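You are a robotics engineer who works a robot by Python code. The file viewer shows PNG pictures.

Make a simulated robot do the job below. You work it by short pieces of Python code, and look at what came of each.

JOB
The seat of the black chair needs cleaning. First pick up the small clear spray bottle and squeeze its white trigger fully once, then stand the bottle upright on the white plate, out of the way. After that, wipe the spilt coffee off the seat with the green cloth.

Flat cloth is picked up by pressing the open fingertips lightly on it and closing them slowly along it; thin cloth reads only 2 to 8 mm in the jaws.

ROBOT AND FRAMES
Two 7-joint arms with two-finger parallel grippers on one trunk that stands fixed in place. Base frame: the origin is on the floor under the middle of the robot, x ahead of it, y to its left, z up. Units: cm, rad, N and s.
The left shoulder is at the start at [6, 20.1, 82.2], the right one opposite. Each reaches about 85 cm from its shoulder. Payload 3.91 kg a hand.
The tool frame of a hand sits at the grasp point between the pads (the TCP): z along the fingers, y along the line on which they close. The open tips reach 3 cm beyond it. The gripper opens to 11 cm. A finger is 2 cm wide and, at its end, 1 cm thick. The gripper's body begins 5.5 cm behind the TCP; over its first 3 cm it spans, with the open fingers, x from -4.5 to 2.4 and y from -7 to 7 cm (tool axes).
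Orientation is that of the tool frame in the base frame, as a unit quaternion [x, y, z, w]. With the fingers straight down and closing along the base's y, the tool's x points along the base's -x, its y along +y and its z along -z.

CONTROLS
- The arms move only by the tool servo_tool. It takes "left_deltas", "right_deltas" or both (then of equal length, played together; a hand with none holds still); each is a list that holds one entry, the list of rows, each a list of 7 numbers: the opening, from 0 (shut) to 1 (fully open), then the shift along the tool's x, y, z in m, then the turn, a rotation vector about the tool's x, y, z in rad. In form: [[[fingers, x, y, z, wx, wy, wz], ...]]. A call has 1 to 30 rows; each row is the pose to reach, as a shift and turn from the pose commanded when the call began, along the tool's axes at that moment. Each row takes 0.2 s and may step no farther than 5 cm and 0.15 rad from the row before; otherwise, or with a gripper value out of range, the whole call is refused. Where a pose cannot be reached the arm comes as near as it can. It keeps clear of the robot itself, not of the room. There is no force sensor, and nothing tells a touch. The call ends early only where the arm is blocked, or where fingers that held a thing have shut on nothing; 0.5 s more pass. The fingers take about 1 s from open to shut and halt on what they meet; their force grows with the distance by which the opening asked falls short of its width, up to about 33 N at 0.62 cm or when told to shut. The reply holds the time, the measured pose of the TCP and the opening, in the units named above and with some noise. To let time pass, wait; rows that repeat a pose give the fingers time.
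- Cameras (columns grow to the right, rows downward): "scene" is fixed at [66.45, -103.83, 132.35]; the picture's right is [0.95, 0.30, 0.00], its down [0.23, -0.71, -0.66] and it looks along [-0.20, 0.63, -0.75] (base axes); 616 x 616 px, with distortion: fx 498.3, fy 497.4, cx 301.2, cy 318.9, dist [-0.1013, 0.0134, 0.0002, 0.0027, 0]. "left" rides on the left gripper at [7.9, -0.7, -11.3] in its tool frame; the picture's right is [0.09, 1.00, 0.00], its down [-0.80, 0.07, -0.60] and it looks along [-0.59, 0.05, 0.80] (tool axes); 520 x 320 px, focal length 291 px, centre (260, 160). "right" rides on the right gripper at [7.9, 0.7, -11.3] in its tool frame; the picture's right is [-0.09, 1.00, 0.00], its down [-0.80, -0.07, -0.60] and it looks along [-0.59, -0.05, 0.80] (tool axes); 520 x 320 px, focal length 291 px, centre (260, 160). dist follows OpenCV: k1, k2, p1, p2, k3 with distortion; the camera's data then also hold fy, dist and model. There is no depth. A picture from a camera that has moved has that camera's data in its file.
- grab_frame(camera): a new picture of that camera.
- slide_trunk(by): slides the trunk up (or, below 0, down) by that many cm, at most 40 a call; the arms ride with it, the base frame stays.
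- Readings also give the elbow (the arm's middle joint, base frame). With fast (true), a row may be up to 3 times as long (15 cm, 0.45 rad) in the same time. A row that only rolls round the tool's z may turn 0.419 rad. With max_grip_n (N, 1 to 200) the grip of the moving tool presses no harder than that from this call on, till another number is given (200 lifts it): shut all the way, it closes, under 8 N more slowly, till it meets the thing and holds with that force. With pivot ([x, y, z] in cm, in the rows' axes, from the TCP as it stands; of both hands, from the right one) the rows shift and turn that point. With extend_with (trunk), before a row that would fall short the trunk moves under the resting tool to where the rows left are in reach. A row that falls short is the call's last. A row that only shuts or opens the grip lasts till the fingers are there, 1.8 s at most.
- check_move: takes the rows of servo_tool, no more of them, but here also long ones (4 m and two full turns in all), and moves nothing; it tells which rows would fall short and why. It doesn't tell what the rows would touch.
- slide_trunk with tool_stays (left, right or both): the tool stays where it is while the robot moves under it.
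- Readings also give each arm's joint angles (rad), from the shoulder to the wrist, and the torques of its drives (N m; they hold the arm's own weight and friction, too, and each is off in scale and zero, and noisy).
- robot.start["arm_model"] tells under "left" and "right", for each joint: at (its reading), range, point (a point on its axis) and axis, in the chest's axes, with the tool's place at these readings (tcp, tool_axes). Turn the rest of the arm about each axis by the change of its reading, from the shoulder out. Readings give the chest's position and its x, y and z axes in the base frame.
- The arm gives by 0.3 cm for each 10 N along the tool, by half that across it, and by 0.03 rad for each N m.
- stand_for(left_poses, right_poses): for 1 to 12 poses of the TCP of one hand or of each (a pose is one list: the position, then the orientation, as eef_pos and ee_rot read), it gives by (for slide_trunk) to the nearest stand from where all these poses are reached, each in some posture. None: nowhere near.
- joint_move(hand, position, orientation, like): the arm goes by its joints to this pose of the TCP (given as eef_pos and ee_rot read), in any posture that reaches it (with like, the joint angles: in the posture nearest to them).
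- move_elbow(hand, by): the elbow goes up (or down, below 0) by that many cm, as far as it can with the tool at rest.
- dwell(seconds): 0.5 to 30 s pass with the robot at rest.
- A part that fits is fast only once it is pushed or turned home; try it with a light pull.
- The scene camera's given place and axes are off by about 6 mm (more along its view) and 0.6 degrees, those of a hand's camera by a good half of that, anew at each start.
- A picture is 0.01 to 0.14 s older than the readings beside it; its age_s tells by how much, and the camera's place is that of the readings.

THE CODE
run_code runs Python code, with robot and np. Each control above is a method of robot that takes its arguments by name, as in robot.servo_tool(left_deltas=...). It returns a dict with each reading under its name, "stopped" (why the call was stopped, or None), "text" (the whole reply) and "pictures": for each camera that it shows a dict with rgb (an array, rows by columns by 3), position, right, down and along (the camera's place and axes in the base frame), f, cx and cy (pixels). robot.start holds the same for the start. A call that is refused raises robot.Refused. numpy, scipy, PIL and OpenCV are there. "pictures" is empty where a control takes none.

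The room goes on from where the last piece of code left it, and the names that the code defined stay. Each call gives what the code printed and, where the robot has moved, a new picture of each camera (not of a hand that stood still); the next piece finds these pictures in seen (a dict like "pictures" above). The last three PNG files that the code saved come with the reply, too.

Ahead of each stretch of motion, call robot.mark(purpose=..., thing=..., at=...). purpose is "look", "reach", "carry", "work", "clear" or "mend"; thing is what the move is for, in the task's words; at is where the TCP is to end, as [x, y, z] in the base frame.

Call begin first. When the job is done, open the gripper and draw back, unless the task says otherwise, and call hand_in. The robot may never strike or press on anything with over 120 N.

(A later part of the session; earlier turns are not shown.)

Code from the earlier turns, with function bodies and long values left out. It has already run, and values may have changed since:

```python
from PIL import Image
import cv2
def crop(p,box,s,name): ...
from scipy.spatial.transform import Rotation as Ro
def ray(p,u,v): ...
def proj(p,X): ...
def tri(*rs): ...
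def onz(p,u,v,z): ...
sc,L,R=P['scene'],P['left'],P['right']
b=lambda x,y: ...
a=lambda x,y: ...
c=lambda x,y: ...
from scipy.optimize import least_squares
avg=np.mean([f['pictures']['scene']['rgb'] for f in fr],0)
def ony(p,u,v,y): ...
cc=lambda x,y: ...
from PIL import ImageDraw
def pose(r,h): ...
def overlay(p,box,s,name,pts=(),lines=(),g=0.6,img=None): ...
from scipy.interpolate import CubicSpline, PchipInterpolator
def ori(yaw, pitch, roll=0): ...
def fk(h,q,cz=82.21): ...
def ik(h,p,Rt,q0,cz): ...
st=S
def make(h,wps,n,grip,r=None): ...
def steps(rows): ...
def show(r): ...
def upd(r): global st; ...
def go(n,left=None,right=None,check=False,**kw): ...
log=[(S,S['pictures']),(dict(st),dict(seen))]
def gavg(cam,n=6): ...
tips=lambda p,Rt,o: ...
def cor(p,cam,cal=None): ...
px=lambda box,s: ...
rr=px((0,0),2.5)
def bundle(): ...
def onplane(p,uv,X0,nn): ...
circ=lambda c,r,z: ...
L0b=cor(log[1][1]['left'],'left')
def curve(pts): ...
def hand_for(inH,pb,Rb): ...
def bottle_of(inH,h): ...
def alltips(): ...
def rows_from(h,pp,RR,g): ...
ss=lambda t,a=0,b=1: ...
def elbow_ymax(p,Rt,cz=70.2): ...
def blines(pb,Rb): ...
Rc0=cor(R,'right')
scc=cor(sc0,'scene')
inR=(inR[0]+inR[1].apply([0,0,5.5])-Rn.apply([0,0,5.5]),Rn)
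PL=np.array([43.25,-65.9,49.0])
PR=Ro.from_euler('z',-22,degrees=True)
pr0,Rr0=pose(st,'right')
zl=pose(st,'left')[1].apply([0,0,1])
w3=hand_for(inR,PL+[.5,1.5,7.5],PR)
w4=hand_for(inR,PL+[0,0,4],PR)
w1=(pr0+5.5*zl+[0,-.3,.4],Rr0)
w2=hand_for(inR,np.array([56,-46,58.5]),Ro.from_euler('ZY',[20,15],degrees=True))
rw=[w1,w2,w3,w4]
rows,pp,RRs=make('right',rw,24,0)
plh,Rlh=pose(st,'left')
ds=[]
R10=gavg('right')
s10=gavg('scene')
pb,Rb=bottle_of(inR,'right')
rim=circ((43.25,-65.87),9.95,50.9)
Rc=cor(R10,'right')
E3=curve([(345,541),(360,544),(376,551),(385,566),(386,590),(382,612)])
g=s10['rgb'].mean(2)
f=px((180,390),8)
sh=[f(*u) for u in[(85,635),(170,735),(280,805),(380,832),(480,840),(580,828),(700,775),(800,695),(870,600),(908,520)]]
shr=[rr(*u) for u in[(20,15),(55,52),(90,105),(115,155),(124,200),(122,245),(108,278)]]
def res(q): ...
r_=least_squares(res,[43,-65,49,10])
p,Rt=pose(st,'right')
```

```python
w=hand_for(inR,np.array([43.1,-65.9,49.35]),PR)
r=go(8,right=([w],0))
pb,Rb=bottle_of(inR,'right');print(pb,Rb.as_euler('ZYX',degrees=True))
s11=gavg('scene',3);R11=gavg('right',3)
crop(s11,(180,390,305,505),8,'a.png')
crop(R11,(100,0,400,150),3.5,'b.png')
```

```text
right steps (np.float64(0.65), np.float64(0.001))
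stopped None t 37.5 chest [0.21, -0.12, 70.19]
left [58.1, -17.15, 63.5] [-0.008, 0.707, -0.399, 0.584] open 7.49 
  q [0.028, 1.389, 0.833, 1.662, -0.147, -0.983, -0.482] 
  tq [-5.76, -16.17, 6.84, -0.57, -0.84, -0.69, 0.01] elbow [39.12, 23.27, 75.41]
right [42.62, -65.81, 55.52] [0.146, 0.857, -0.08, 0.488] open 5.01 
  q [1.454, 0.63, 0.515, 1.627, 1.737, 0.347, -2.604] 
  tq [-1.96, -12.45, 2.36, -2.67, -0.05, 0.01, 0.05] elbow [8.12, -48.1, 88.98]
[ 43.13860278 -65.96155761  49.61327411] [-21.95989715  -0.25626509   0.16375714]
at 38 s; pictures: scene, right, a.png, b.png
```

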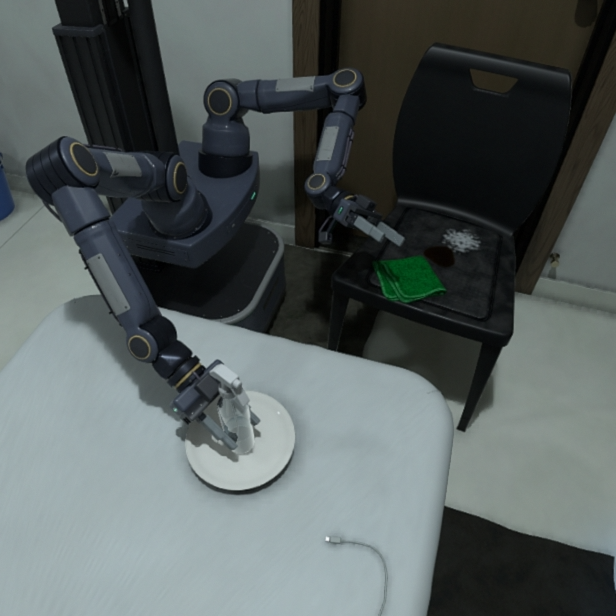

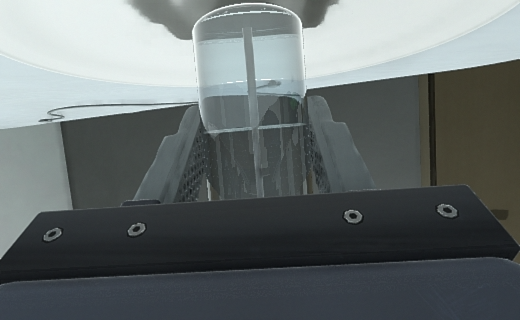

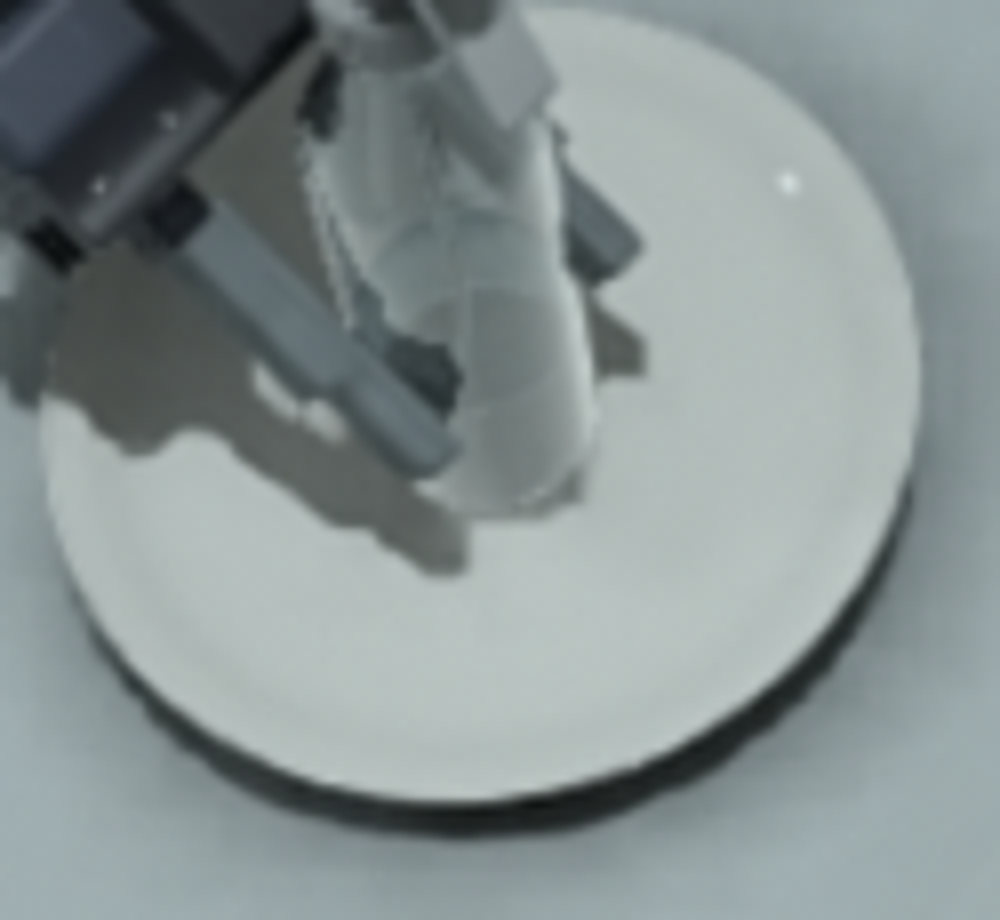

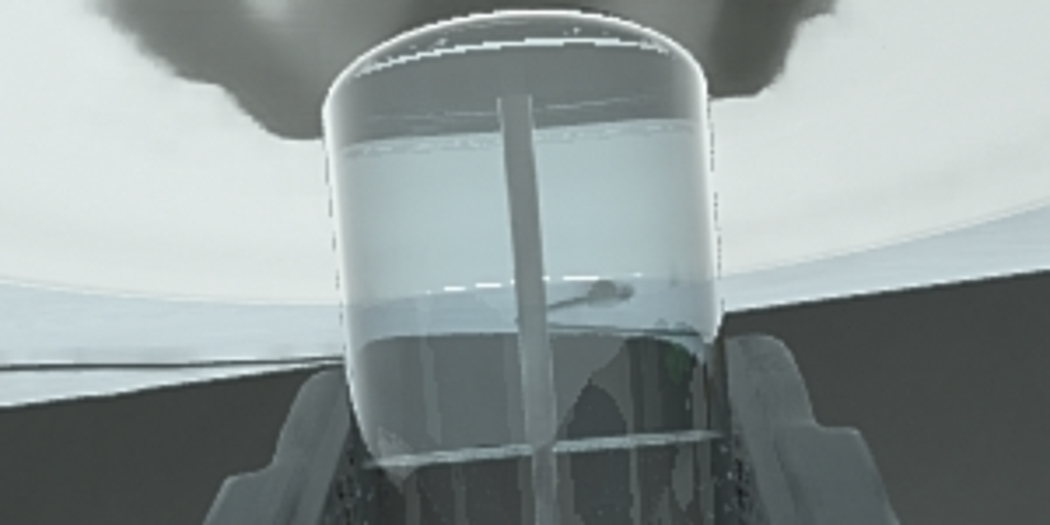

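```python
p,Rt=pose(st,'right');dz=Rt.apply([0,0,1])
rw=[(p-6*dz,Rt),(p-12*dz+[0,2,5],ori(-19,42))]
rows=make('right',rw,9,.85)[0];rows=np.vstack([[.85,0,0,0,0,0,0],rows])
chk=robot.check_move(right_deltas=[rows.tolist()])['text'];print(chk);assert 'every row' in chk
robot.mark(purpose='clear',thing='small clear spray bottle',at=rw[-1][0].round(1).tolist())
r=upd(robot.servo_tool(right_deltas=[rows.tolist()]))
s12=gavg('scene',8);L12=gavg('left',3)
overlay(s12,(350,200,520,330),6,'a.png')
overlay(L0b,(0,50,220,220),4.5,'b.png',g=.9)
```

```text
every row is in reach
stopped None t 40.6 chest [0.22, -0.12, 70.14]
left [58.11, -17.17, 63.48] [-0.008, 0.707, -0.399, 0.584] open 7.49 
  q [0.028, 1.389, 0.833, 1.66, -0.145, -0.983, -0.482] 
  tq [-5.58, -17.0, 6.99, -0.23, -0.75, -0.66, -0.01] elbow [39.35, 23.2, 75.37]
right [33.12, -60.54, 66.51] [0.152, 0.902, -0.068, 0.398] open 9.33 
  q [1.538, 0.105, 0.4, 1.864, 1.028, 0.51, -1.728] 
  tq [-1.55, -10.1, 1.37, -5.54, 0.32, 0.06, 0.01] elbow [6.08, -35.0, 100.26]
at 41 s; pictures: scene, right, a.png, b.png
```

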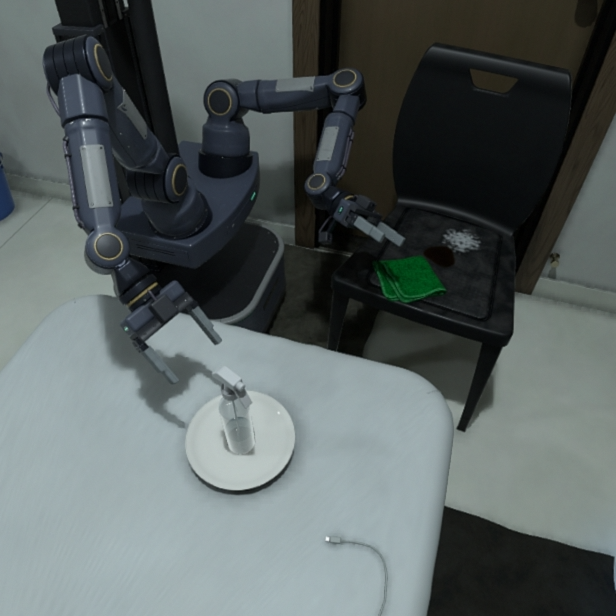

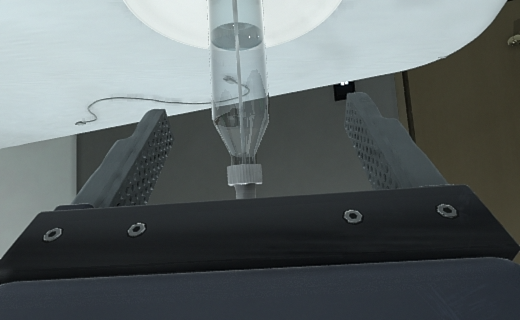

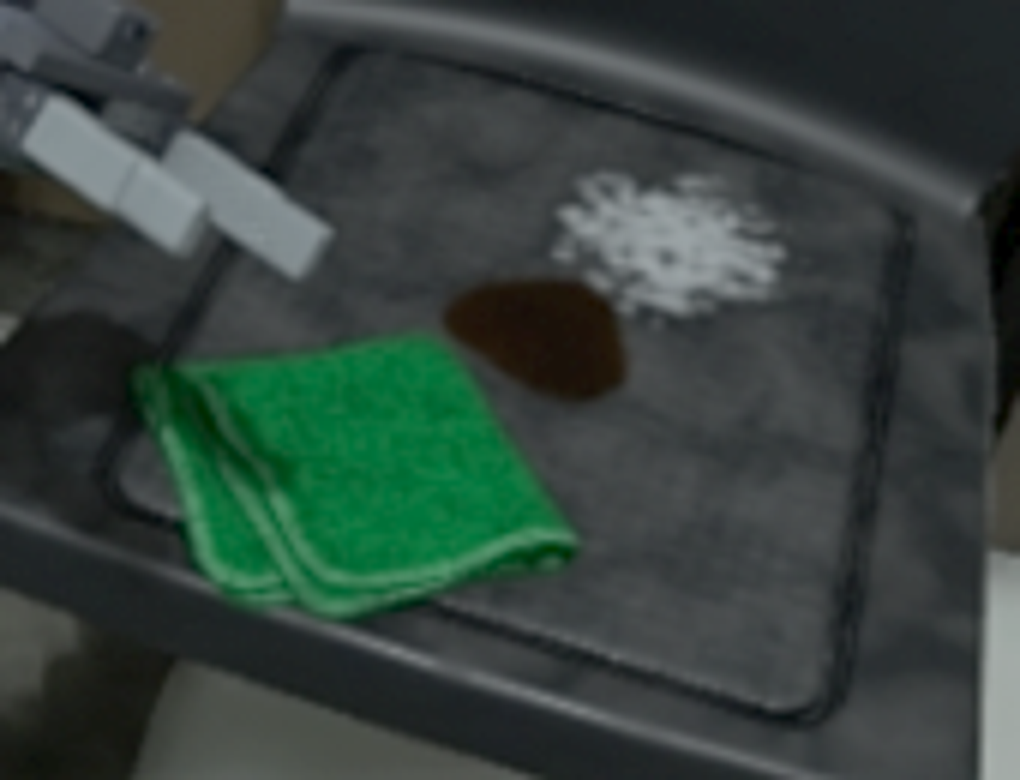

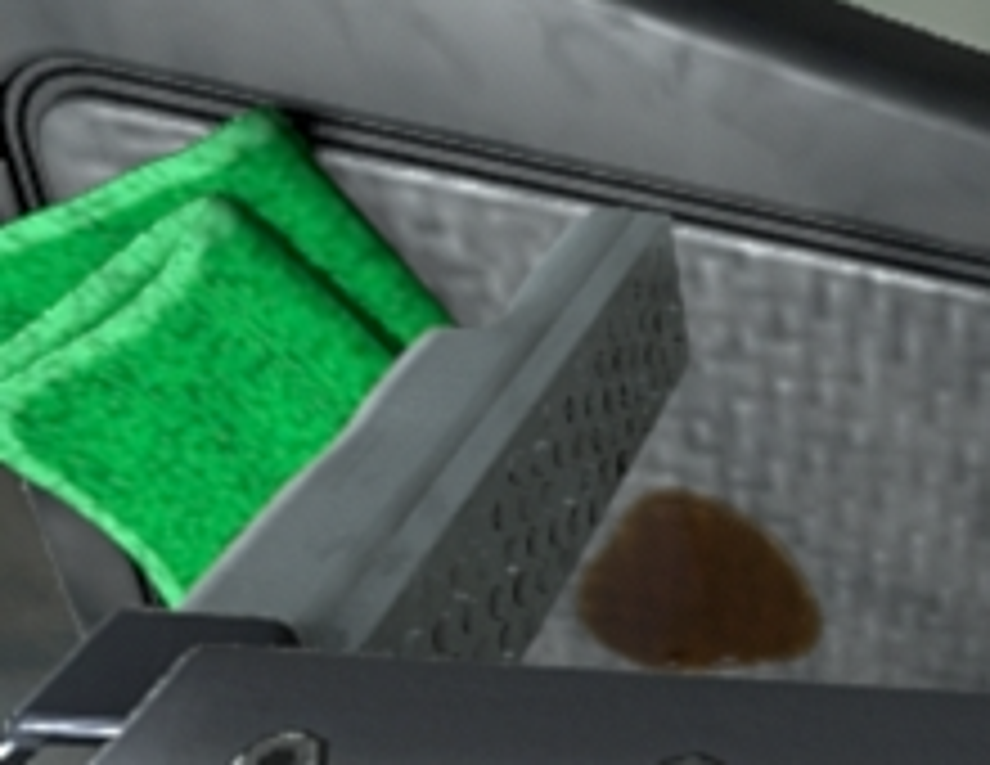

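```python
def top(p,z,x0=45,x1=95,y0=-25,y1=25,s=16,g=.6,grid=True):
    xs=np.arange(x0,x1,1/s);ys=np.arange(y1,y0,-1/s);XX,YY=np.meshgrid(xs,ys)
    uv=proj(p,np.c_[XX.ravel(),YY.ravel(),np.full(XX.size,z)]).reshape(*XX.shape,2).astype(np.float32)
    im=cv2.remap(p['rgb'],uv[...,0],uv[...,1],cv2.INTER_CUBIC);im=Image.fromarray((255*(im/255)**g).astype(np.uint8))
    if grid:
        d=ImageDraw.Draw(im)
        for x in range(x0,x1,5):
            d.text(((x-x0)*s+2,2),str(x),fill='yellow')
            for y in range(y0,y1,5): d.ellipse(((x-x0)*s-1,(y1-y)*s-1,(x-x0)*s+1,(y1-y)*s+1),fill='yellow')
        for y in range(y0,y1,5): d.text((2,(y1-y)*s-10),str(y),fill='yellow')
    return im
top(cor(s12,'scene'),44.2).save('a.png');top(cor(L,'left'),44.2,g=.9).save('b.png');top(cor(log[1][1]['left'],'left'),44.2,g=.9).save('c.png')
q=st['left_joint angles']
for pit in (75,68,60,52):
  for p in[(66,-8,46.5),(72,3,46.5),(78,11,46.5)]:
    print(pit,p,elbow_ymax(np.array(p),ori(-20,pit)))
```

```text
75 (66, -8, 46.5) (array([61. , -6.2, 66.3]), np.float64(16.4), np.float64(61.1))
75 (72, 3, 46.5) (array([67. ,  4.8, 66.3]), np.float64(19.8), np.float64(63.0))
75 (78, 11, 46.5) (array([73. , 12.8, 66.3]), np.float64(16.4), np.float64(67.5))
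68 (66, -8, 46.5) (array([58.8, -5.4, 65.5]), np.float64(19.2), np.float64(58.8))
68 (72, 3, 46.5) (array([64.8,  5.6, 65.5]), np.float64(23.8), np.float64(60.7))
68 (78, 11, 46.5) (array([70.8, 13.6, 65.5]), np.float64(16.8), np.float64(65.3))
60 (66, -8, 46.5) (array([56.4, -4.5, 64.3]), np.float64(21.7), np.float64(56.4))
60 (72, 3, 46.5) (array([62.4,  6.5, 64.3]), np.float64(27.0), np.float64(58.3))
60 (78, 11, 46.5) (array([68.4, 14.5, 64.3]), np.float64(25.4), np.float64(62.9))
52 (66, -8, 46.5) (array([54.1, -3.7, 62.7]), np.float64(23.6), np.float64(54.3))
52 (72, 3, 46.5) (array([60.1,  7.3, 62.7]), np.float64(29.3), np.float64(56.2))
52 (78, 11, 46.5) (array([66.1, 15.3, 62.7]), np.float64(29.1), np.float64(60.8))
at 41 s; pictures: a.png, b.png, c.png
```

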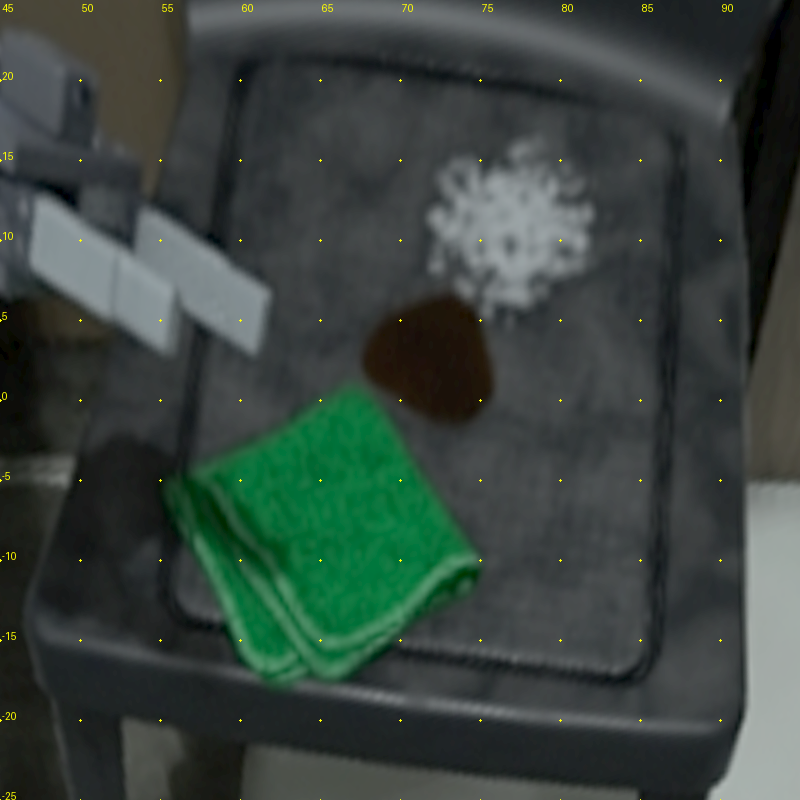

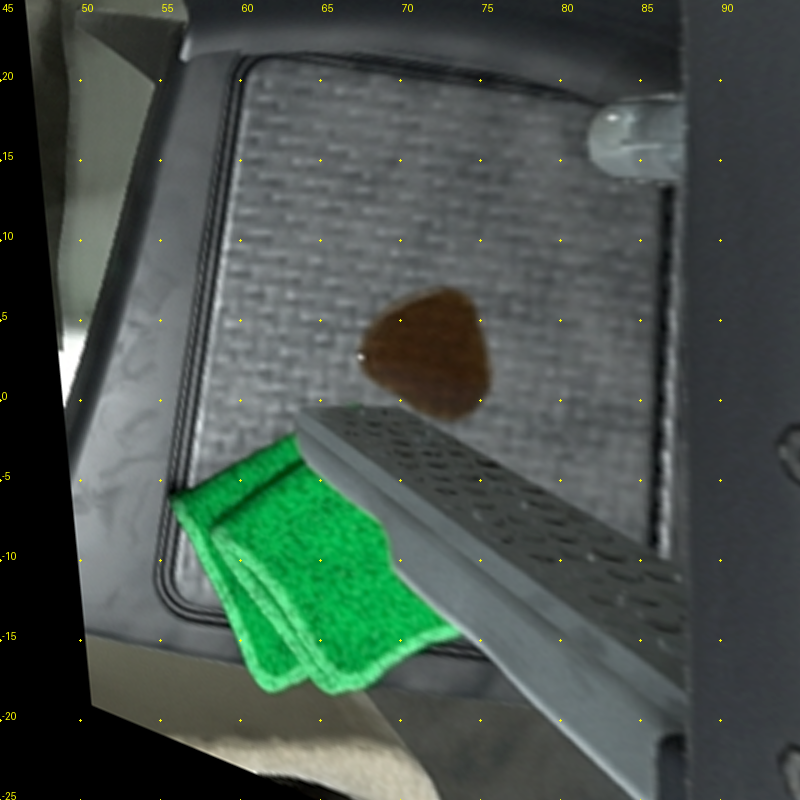

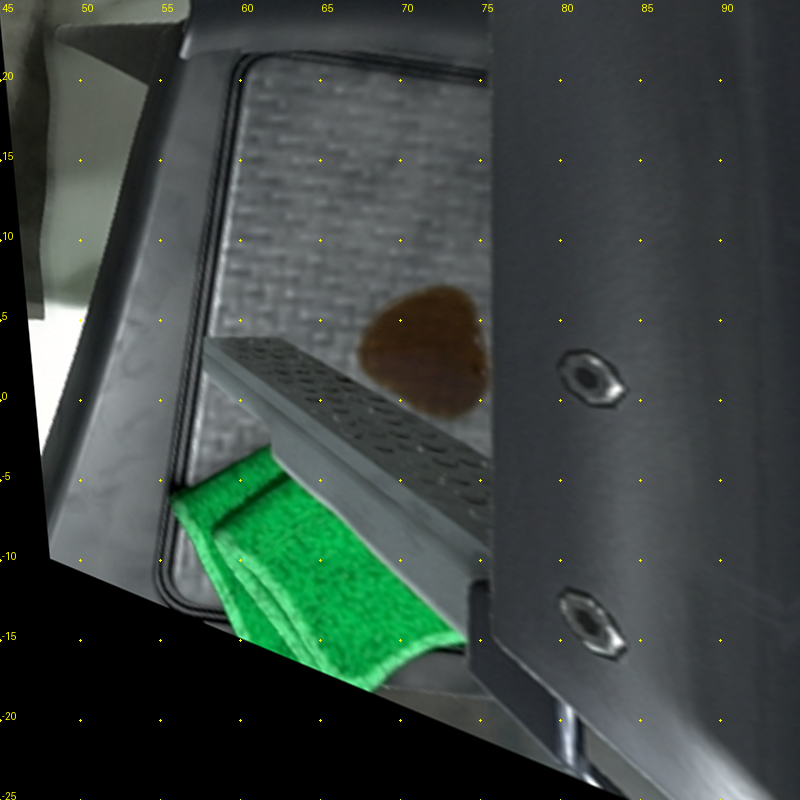

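```python
RC=ori(-56,66);tipoff=RC.apply([1,0,3]);CC=np.array([66.0,-9.0,45.2]);GC=CC-tipoff;print(GC)
lw=[(GC+[-.8,.3,6],RC)]
go(13,left=(lw,[.68,.72]),check=True)
robot.mark(purpose='reach',thing='green cloth',at=GC.round(1).tolist())
r=go(14,left=(lw,[.68,.72]))
L13=gavg('left',3);s13=gavg('scene',3)
overlay(cor(L13,'left'),(0,0,520,220),2.3,'a.png',[],alltips()[:2],g=1)
```

```text
[65.8285154  -8.74576363 48.34737302]
left steps (np.float64(1.58), np.float64(0.157))
every row is in reach
left steps (np.float64(1.46), np.float64(0.146))
stopped None t 43.7 chest [0.23, -0.13, 70.15]
left [64.97, -8.59, 54.28] [0.456, 0.865, -0.097, 0.185] open 7.81 
  q [-0.452, 1.215, -0.183, 0.92, 0.117, 0.796, -0.679] 
  tq [-6.41, -20.2, 0.72, -5.44, 0.15, -0.5, 0.03] elbow [34.59, 11.41, 86.33]
right [33.07, -60.55, 66.48] [0.151, 0.903, -0.067, 0.397] open 9.33 
  q [1.539, 0.105, 0.4, 1.866, 1.03, 0.511, -1.733] 
  tq [-1.42, -10.48, 1.59, -5.55, 0.38, 0.15, -0.03] elbow [6.08, -35.0, 100.26]
at 44 s; pictures: scene, left, a.png
```

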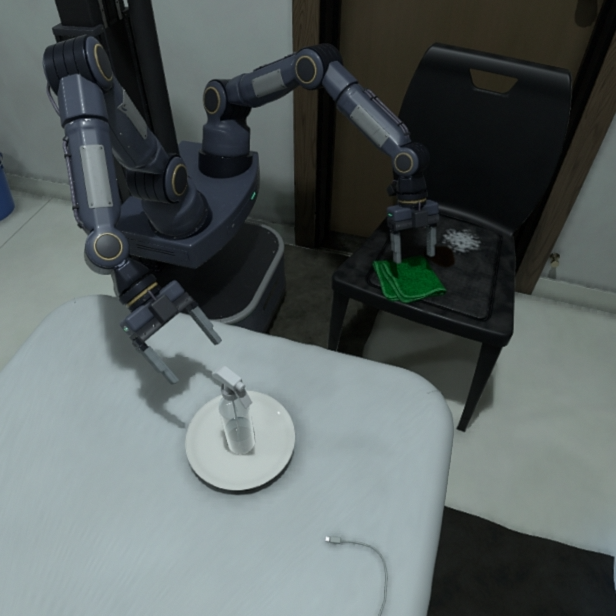

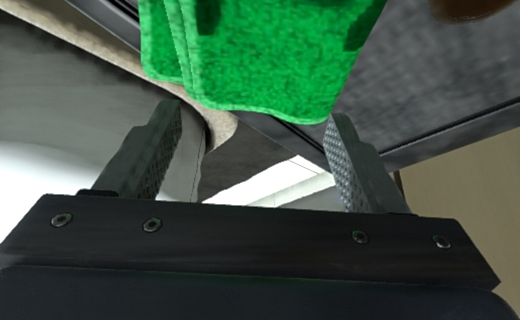

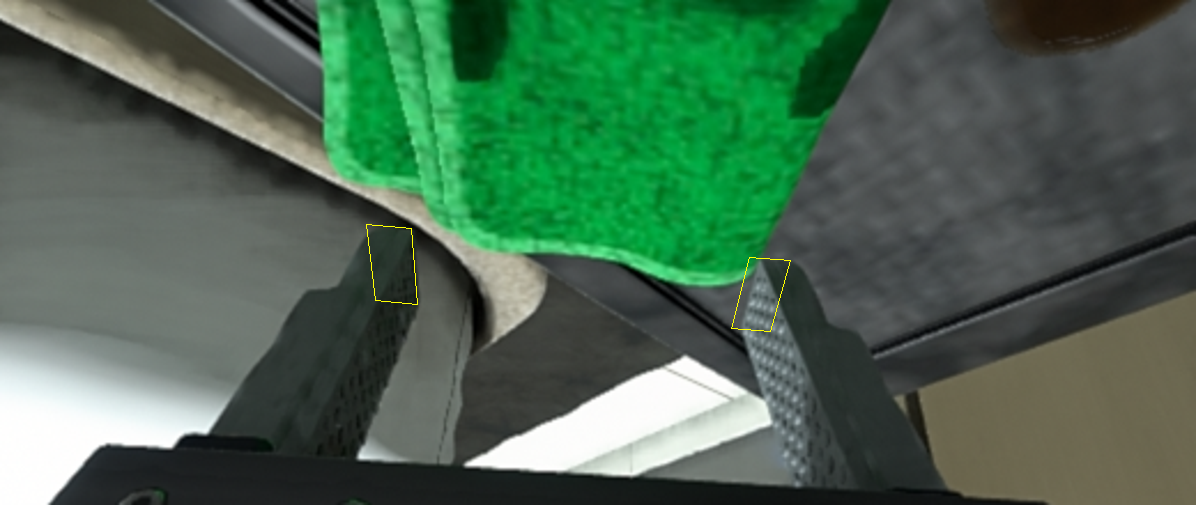

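```python
Lc=cor(L13,'left');f=px((0,0),2.3);g6=px((350,200),6)
hem=curve([g6(*u) for u in[(330,578),(380,585),(430,572),(480,550),(530,535),(565,535)]])
for uv in[(500,243),(560,247),(620,257),(690,277)]: print('hem',min((tri(ray(scc,*e),ray(Lc,*f(*uv))) for e in hem),key=lambda z:z[1][0]))
stn=curve([g6(*u) for u in[(490,365),(530,390),(570,400),(605,395),(625,375),(627,345)]])
for uv in[(1000,38),(1060,55),(1130,42)]: print('stain',min((tri(ray(scc,*e),ray(Lc,*f(*uv))) for e in stn),key=lambda z:z[1][0]))
# texture match, earlier left picture against this one
La=cor(log[1][1]['left'],'left')
for z in np.arange(44,47.1,.3):
    A,B=[np.array(top(p,z,64,69,-14,-9,10,1,False))[...,1].astype(float) for p in(La,Lc)]
    A,B=[cv2.GaussianBlur(i,(0,0),1.2)-cv2.GaussianBlur(i,(0,0),5) for i in(A,B)]
    m=cv2.matchTemplate(A.astype(np.float32),B[5:-5,5:-5].astype(np.float32),cv2.TM_CCOEFF_NORMED);print(round(z,1),m.max().round(2),np.array(np.unravel_index(m.argmax(),m.shape))-5)
Image.fromarray(np.hstack([np.array(top(p,45.5,55,80,-20,5,20,.8)) for p in(cor(s12,'scene'),Lc)])).save('a.png')
```

```text
hem (array([ 66.87, -16.36,  45.45]), [0.01, 0.01])
hem (array([ 68.74, -15.22,  45.32]), [0.0, 0.0])
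hem (array([ 70.49, -13.87,  45.65]), [0.0, 0.0])
hem (array([ 72.7 , -12.51,  46.2 ]), [0.01, 0.01])
stain (array([73.19, -1.39, 44.21]), [0.0, 0.0])
stain (array([75.01, -0.57, 44.13]), [0.0, 0.0])
stain (array([75.77,  0.79, 44.33]), [0.0, 0.0])
44.0 0.89 [1 3]
44.3 0.92 [0 2]
44.6 0.95 [0 1]
44.9 0.96 [0 0]
45.2 0.95 [-1 -1]
45.5 0.95 [-1 -1]
45.8 0.97 [-1 -2]
46.1 0.94 [-1 -3]
46.4 0.93 [-1 -3]
46.7 0.88 [-1 -4]
47.0 0.87 [ 0 -4]
at 44 s; pictures: a.png
```

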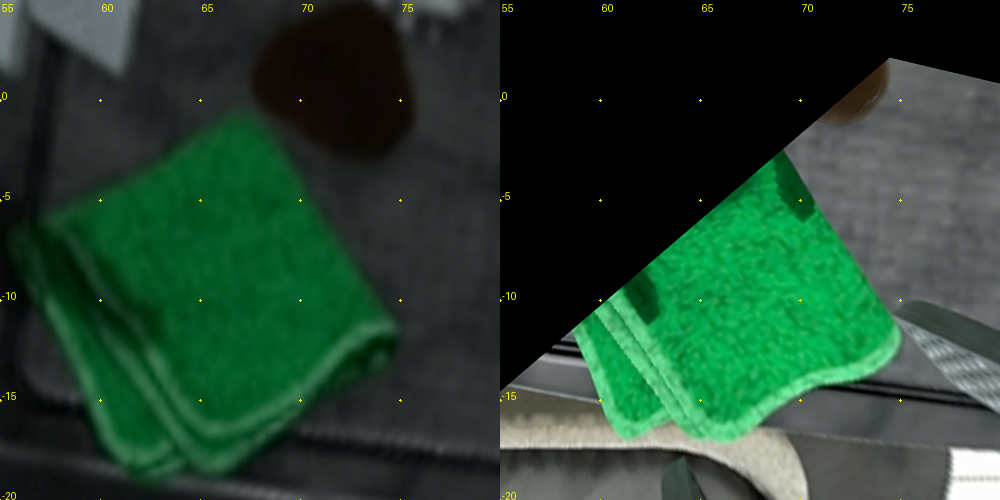

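```python
def tip(): 
    p,Rt=pose(st,'left');return p+Rt.apply([1,0,3])
CC=np.array([65.9,-9.1,44.55]);GC=CC-tipoff
r=go(10,left=([(GC+[0,0,2],RC),(GC,RC)],.72))
print(tip())
L14=gavg('left',3);s14=gavg('scene',3)
crop(L14,(60,0,460,220),2.5,'a.png');overlay(s14,(350,220,480,320),7,'b.png')
```

```text
left steps (np.float64(0.94), np.float64(0.002))
stopped None t 46.1 chest [0.2, -0.12, 70.16]
left [65.79, -8.72, 47.93] [0.46, 0.863, -0.099, 0.184] open 7.81 
  q [-0.401, 1.347, -0.159, 0.853, 0.115, 0.726, -0.716] 
  tq [-5.55, -18.58, 0.79, -3.91, 0.08, -0.4, -0.01] elbow [36.17, 10.42, 81.7]
right [32.94, -60.52, 66.55] [0.151, 0.903, -0.067, 0.397] open 9.33 
  q [1.539, 0.105, 0.4, 1.866, 1.031, 0.511, -1.733] 
  tq [-1.67, -10.38, 1.63, -5.75, 0.33, 0.02, 0.04] elbow [6.08, -35.0, 100.26]
[65.96039357 -8.98292716 44.78328181]
at 46 s; pictures: scene, left, a.png, b.png
```

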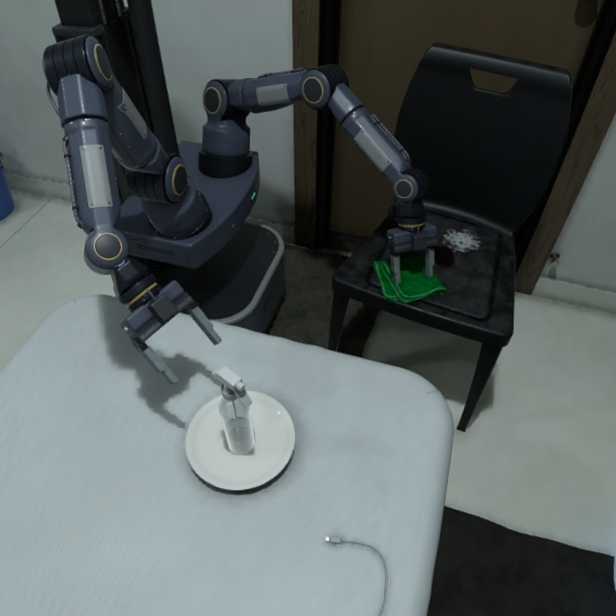

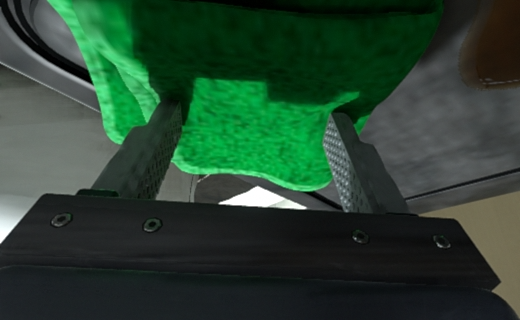

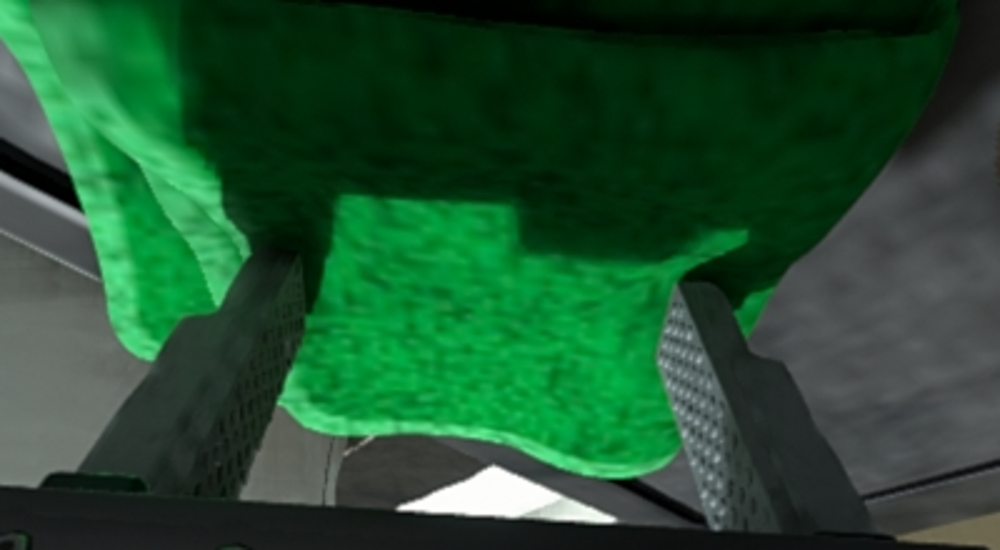

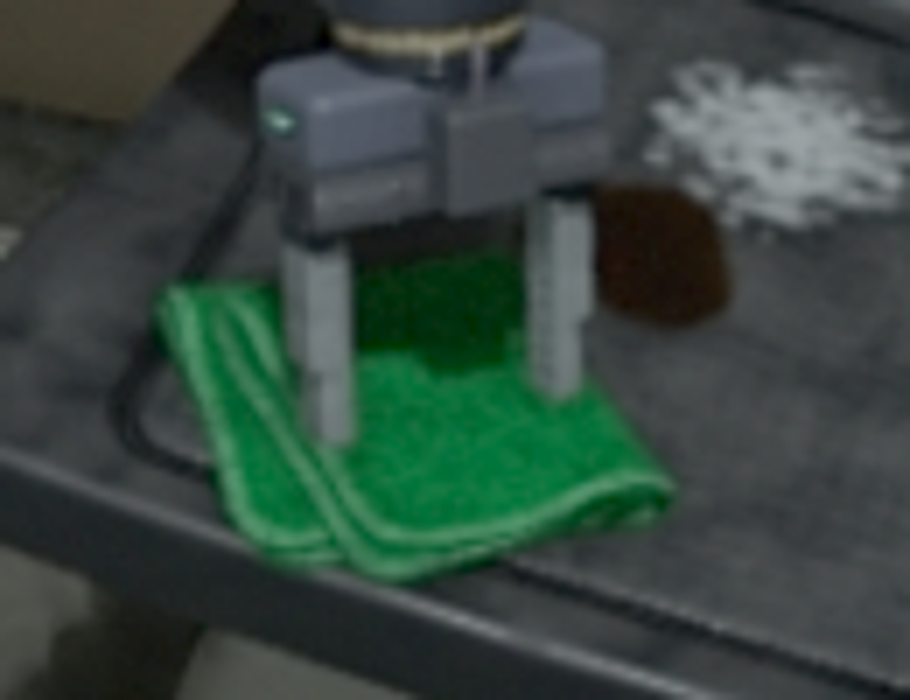

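```python
p,Rt=pose(st,'left');dn=Rt.inv().apply([0,0,-.0006])
r=upd(robot.servo_tool(left_deltas=[[[g,*dn,0,0,0] for g in np.linspace(.66,0,12)]],max_grip_n=33))
print(tip())
L15=gavg('left',3);s15=gavg('scene',3)
overlay(L15,(60,0,460,220),2.5,'a.png');overlay(s15,(350,220,480,320),7,'b.png')
```

```text
stopped stopped in row 9 (left hand): the held thing left the tool; the commanded pose is now the measured one t 53.2 chest [0.22, -0.13, 70.14]
left [65.8, -8.51, 48.24] [0.461, 0.862, -0.099, 0.187] open 1.85 
  q [-0.398, 1.344, -0.154, 0.855, 0.112, 0.724, -0.719] 
  tq [-5.8, -19.49, 0.83, -4.38, 0.08, -0.41, -0.02] elbow [36.5, 10.73, 81.26]
right [32.96, -60.52, 66.54] [0.152, 0.902, -0.068, 0.398] open 9.33 
  q [1.538, 0.105, 0.4, 1.866, 1.03, 0.511, -1.733] 
  tq [-1.08, -11.22, 1.59, -5.38, 0.38, 0.21, 0.0] elbow [6.08, -35.0, 100.26]
[65.98791205 -8.78144107 45.09500257]
at 53 s; pictures: scene, left, a.png, b.png
```

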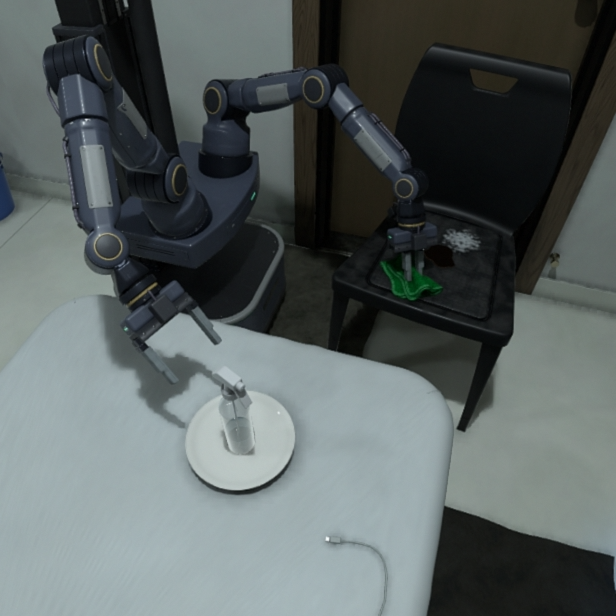

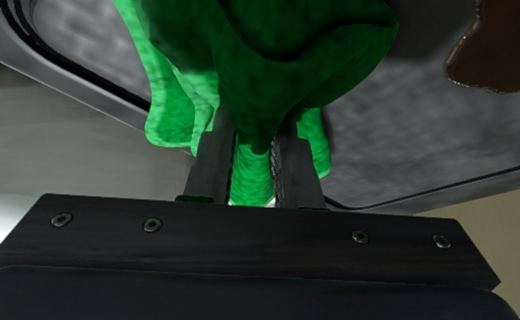

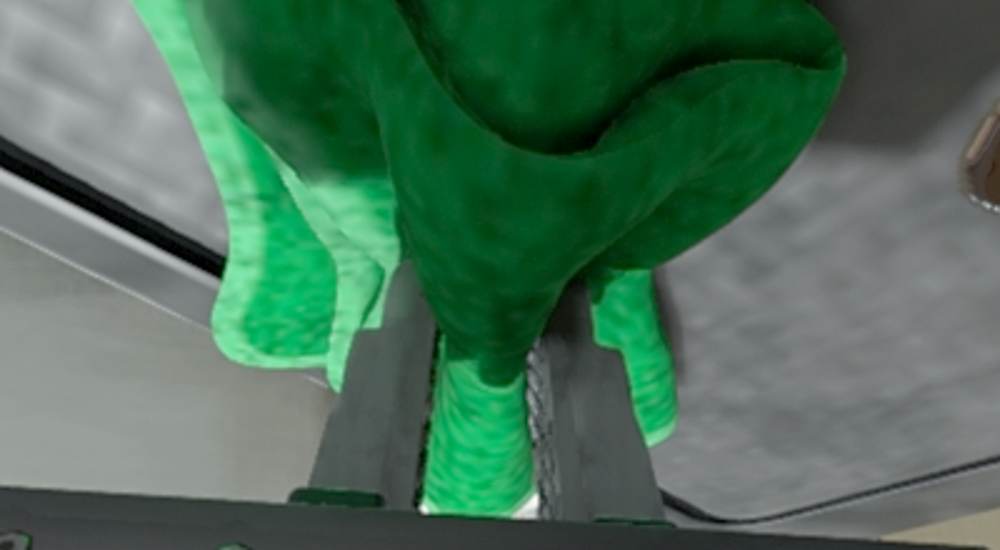

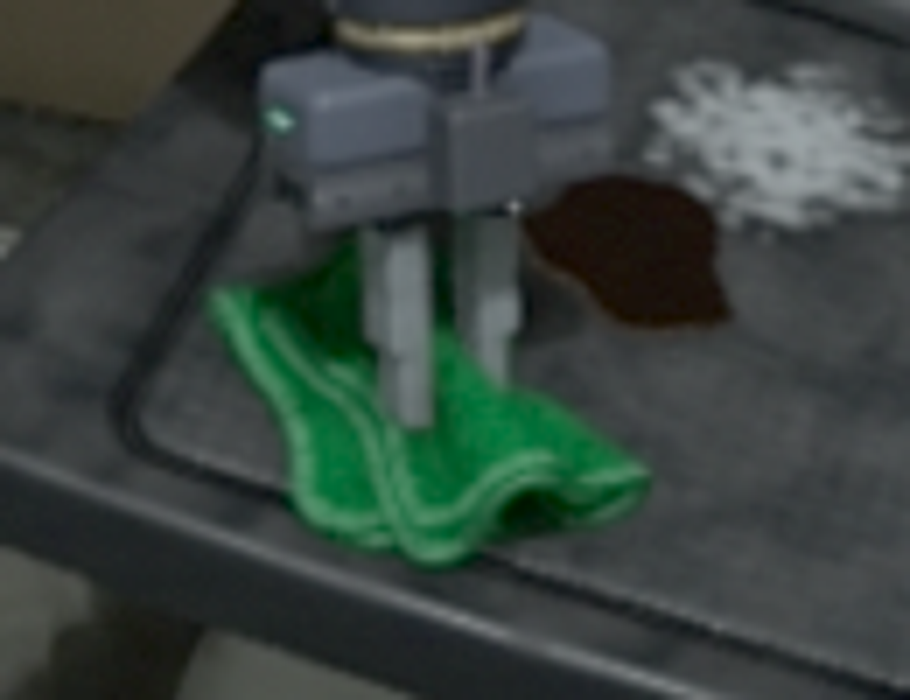

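```python
p,Rt=pose(st,'left');dn=Rt.inv().apply([0,0,-.002])
r=upd(robot.servo_tool(left_deltas=[[[.08,*dn,0,0,0],[0,*dn,0,0,0]]]))
print(tip())
L15=gavg('left',3);s15=gavg('scene',3)
overlay(L15,(0,0,520,220),2,'a.png');top(cor(s15,'scene'),44.15).save('b.png')
```

```text
stopped None t 54.7 chest [0.2, -0.13, 70.15]
left [65.76, -8.54, 47.94] [0.461, 0.861, -0.1, 0.189] open 1.32 
  q [-0.394, 1.346, -0.148, 0.855, 0.112, 0.719, -0.726] 
  tq [-5.4, -17.81, 0.55, -3.14, 0.04, -0.3, 0.05] elbow [36.64, 10.8, 81.81]
right [32.95, -60.52, 66.55] [0.152, 0.902, -0.068, 0.398] open 9.33 
  q [1.538, 0.105, 0.4, 1.866, 1.03, 0.511, -1.733] 
  tq [-1.17, -10.55, 1.7, -5.45, 0.37, 0.1, -0.02] elbow [6.08, -35.0, 100.26]
[65.95678099 -8.82345587 44.79660534]
at 55 s; pictures: scene, left, a.png, b.png
```

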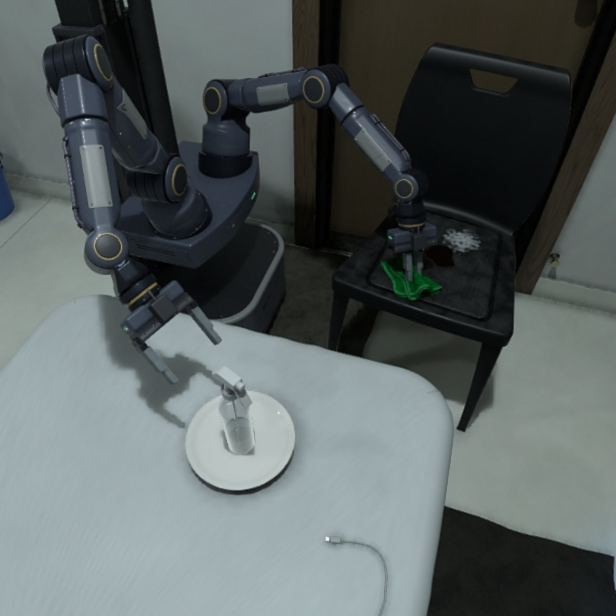

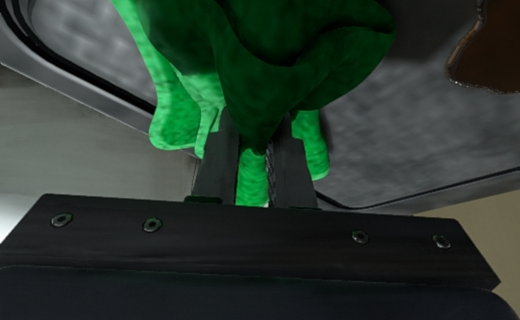

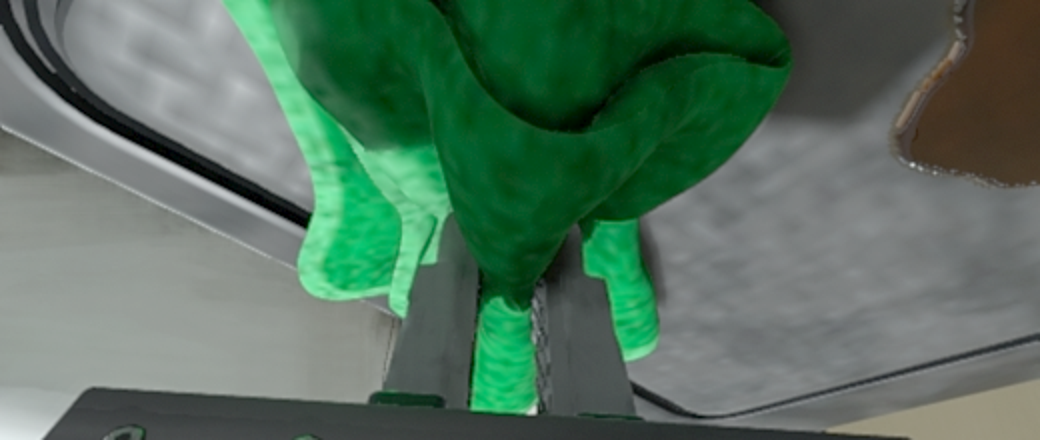

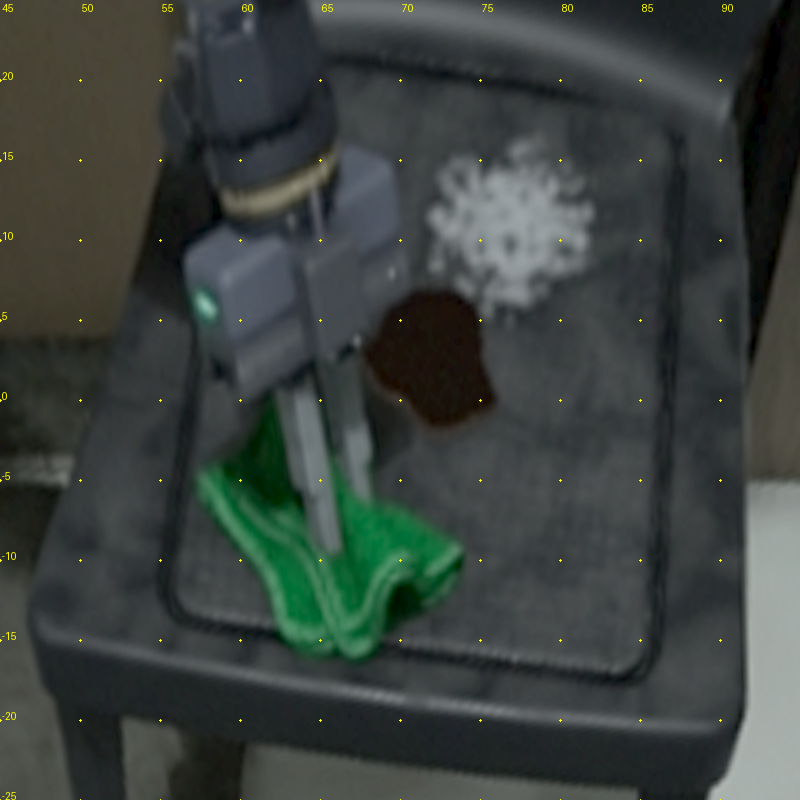

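```python
def wipe(pts,n,g=0,check=False):
    # pts: x,y,z of the fingertip edge, yaw, pitch
    p,Rt=pose(st,'left');z=Rt.apply([0,0,1]);y=Rt.apply([0,1,0])
    A=np.array([[*tip(),np.degrees(np.arctan2(-y[0],y[1])),np.degrees(-np.arcsin(z[2]))]]+list(pts),float)
    s=np.r_[0,np.cumsum(np.linalg.norm(np.diff(A[:,:3],axis=0),axis=1))]
    v=np.minimum(1,np.minimum(np.arange(1,n+1),np.arange(n,0,-1))/3);u=np.cumsum(v)/v.sum()*s[-1]
    Q=PchipInterpolator(s,A)(u);RR=Ro.concatenate([ori(*q[3:]) for q in Q])
    rows=rows_from('left',Q[:,:3]-RR.apply([1,0,3]),RR,g);print('len',s[-1].round(1),steps(rows))
    chk=robot.check_move(left_deltas=[rows.tolist()])['text'];print(chk)
    if check or 'every row' not in chk: return
    r=upd(robot.servo_tool(left_deltas=[rows.tolist()]));print('tip',tip().round(2));return r
def look():
    global sN,lN
    lN=gavg('left',3);sN=gavg('scene',6)
    overlay(lN,(0,0,520,220),2,'a.png',g=.8);top(cor(sN,'scene'),44.15).save('b.png')
robot.mark(purpose='work',thing='spilt coffee on the seat',at=[77,11.5,47.8])
r=wipe([(67.8,-5,44.65,-48,65),(71.8,2.5,44.62,-32,63),(77.5,11.5,44.6,-18,60)],26)
look()
```

```text
len 23.4 (np.float64(0.97), np.float64(0.034))
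every row is in reach
stopped None t 60.2 chest [0.2, -0.11, 70.15]
left [76.77, 11.36, 47.9] [0.155, 0.953, -0.042, 0.255] open 1.28 
  q [-0.164, 1.367, -0.339, 0.667, 0.176, 0.648, -0.354] 
  tq [-3.89, -17.77, -1.4, -3.91, -0.27, -0.46, 0.21] elbow [38.78, 17.79, 78.52]
right [32.95, -60.52, 66.54] [0.152, 0.902, -0.068, 0.398] open 9.33 
  q [1.538, 0.105, 0.4, 1.864, 1.03, 0.511, -1.733] 
  tq [-1.52, -10.88, 1.7, -5.36, 0.37, 0.16, 0.01] elbow [6.08, -35.0, 100.26]
tip [77.37 11.16 44.8 ]
at 60 s; pictures: scene, left, a.png, b.png
```

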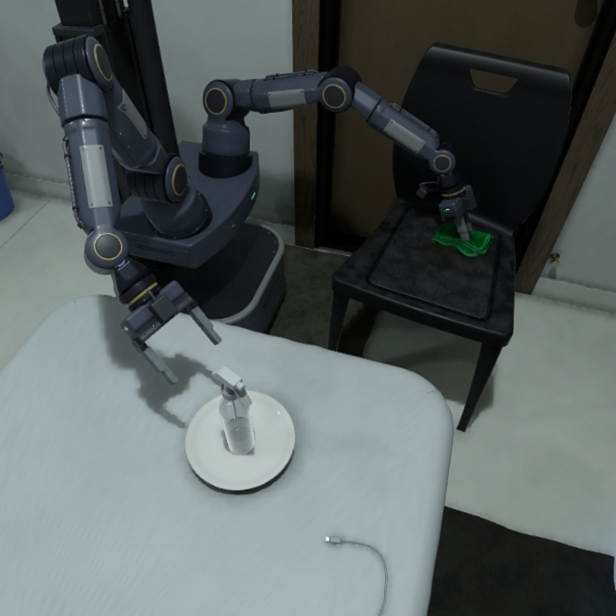

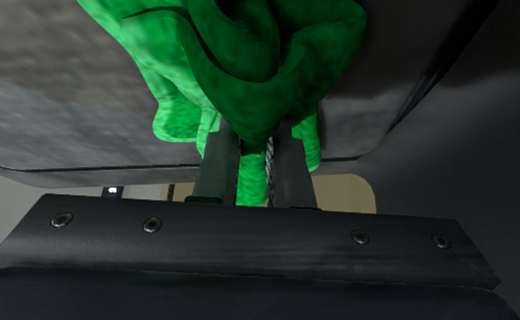

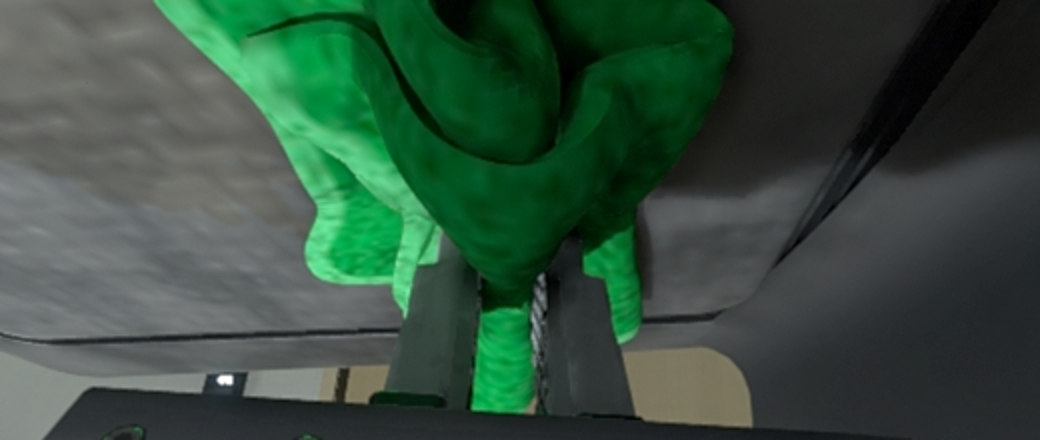

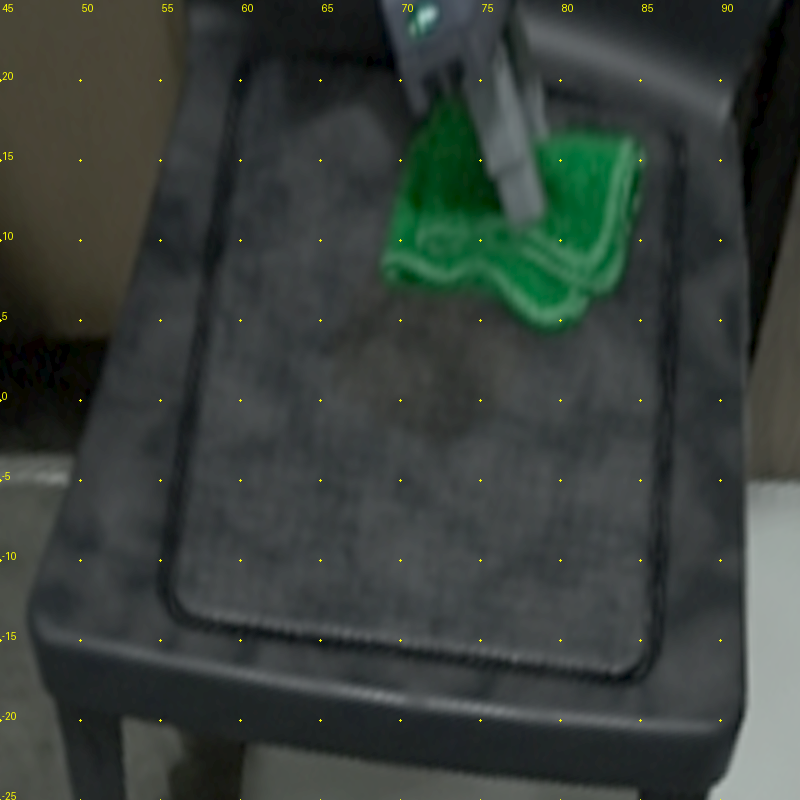

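```python
def favg(n=16):
    return np.mean([robot.grab_frame(camera='scene')['pictures']['scene']['rgb'] for i in range(n)],0)
def brown(img,name):
    g=cv2.GaussianBlur(img,(0,0),1.0);v=(g[...,0]-g[...,2])/(g[...,0]+g[...,2]+1)
    ref=proj(scc,[[80,-8,44.15]])[0].astype(int);v=v-np.median(v[ref[1]-8:ref[1]+8,ref[0]-8:ref[0]+8])
    p=dict(scc);p['rgb']=cv2.applyColorMap(np.clip(60+v*1500,0,255).astype(np.uint8),cv2.COLORMAP_INFERNO)[...,::-1].copy()
    top(p,44.15,g=1).save(name)
    uv=proj(scc,[[x,y,44.15] for x in range(69,76) for y in range(-1,6)]).round().astype(int);print('film',v[uv[:,1],uv[:,0]].mean().round(4))
brown(avg,'a.png');brown(favg(),'b.png')
```

```text
film 0.5083
film 0.0795
at 60 s; pictures: a.png, b.png
```

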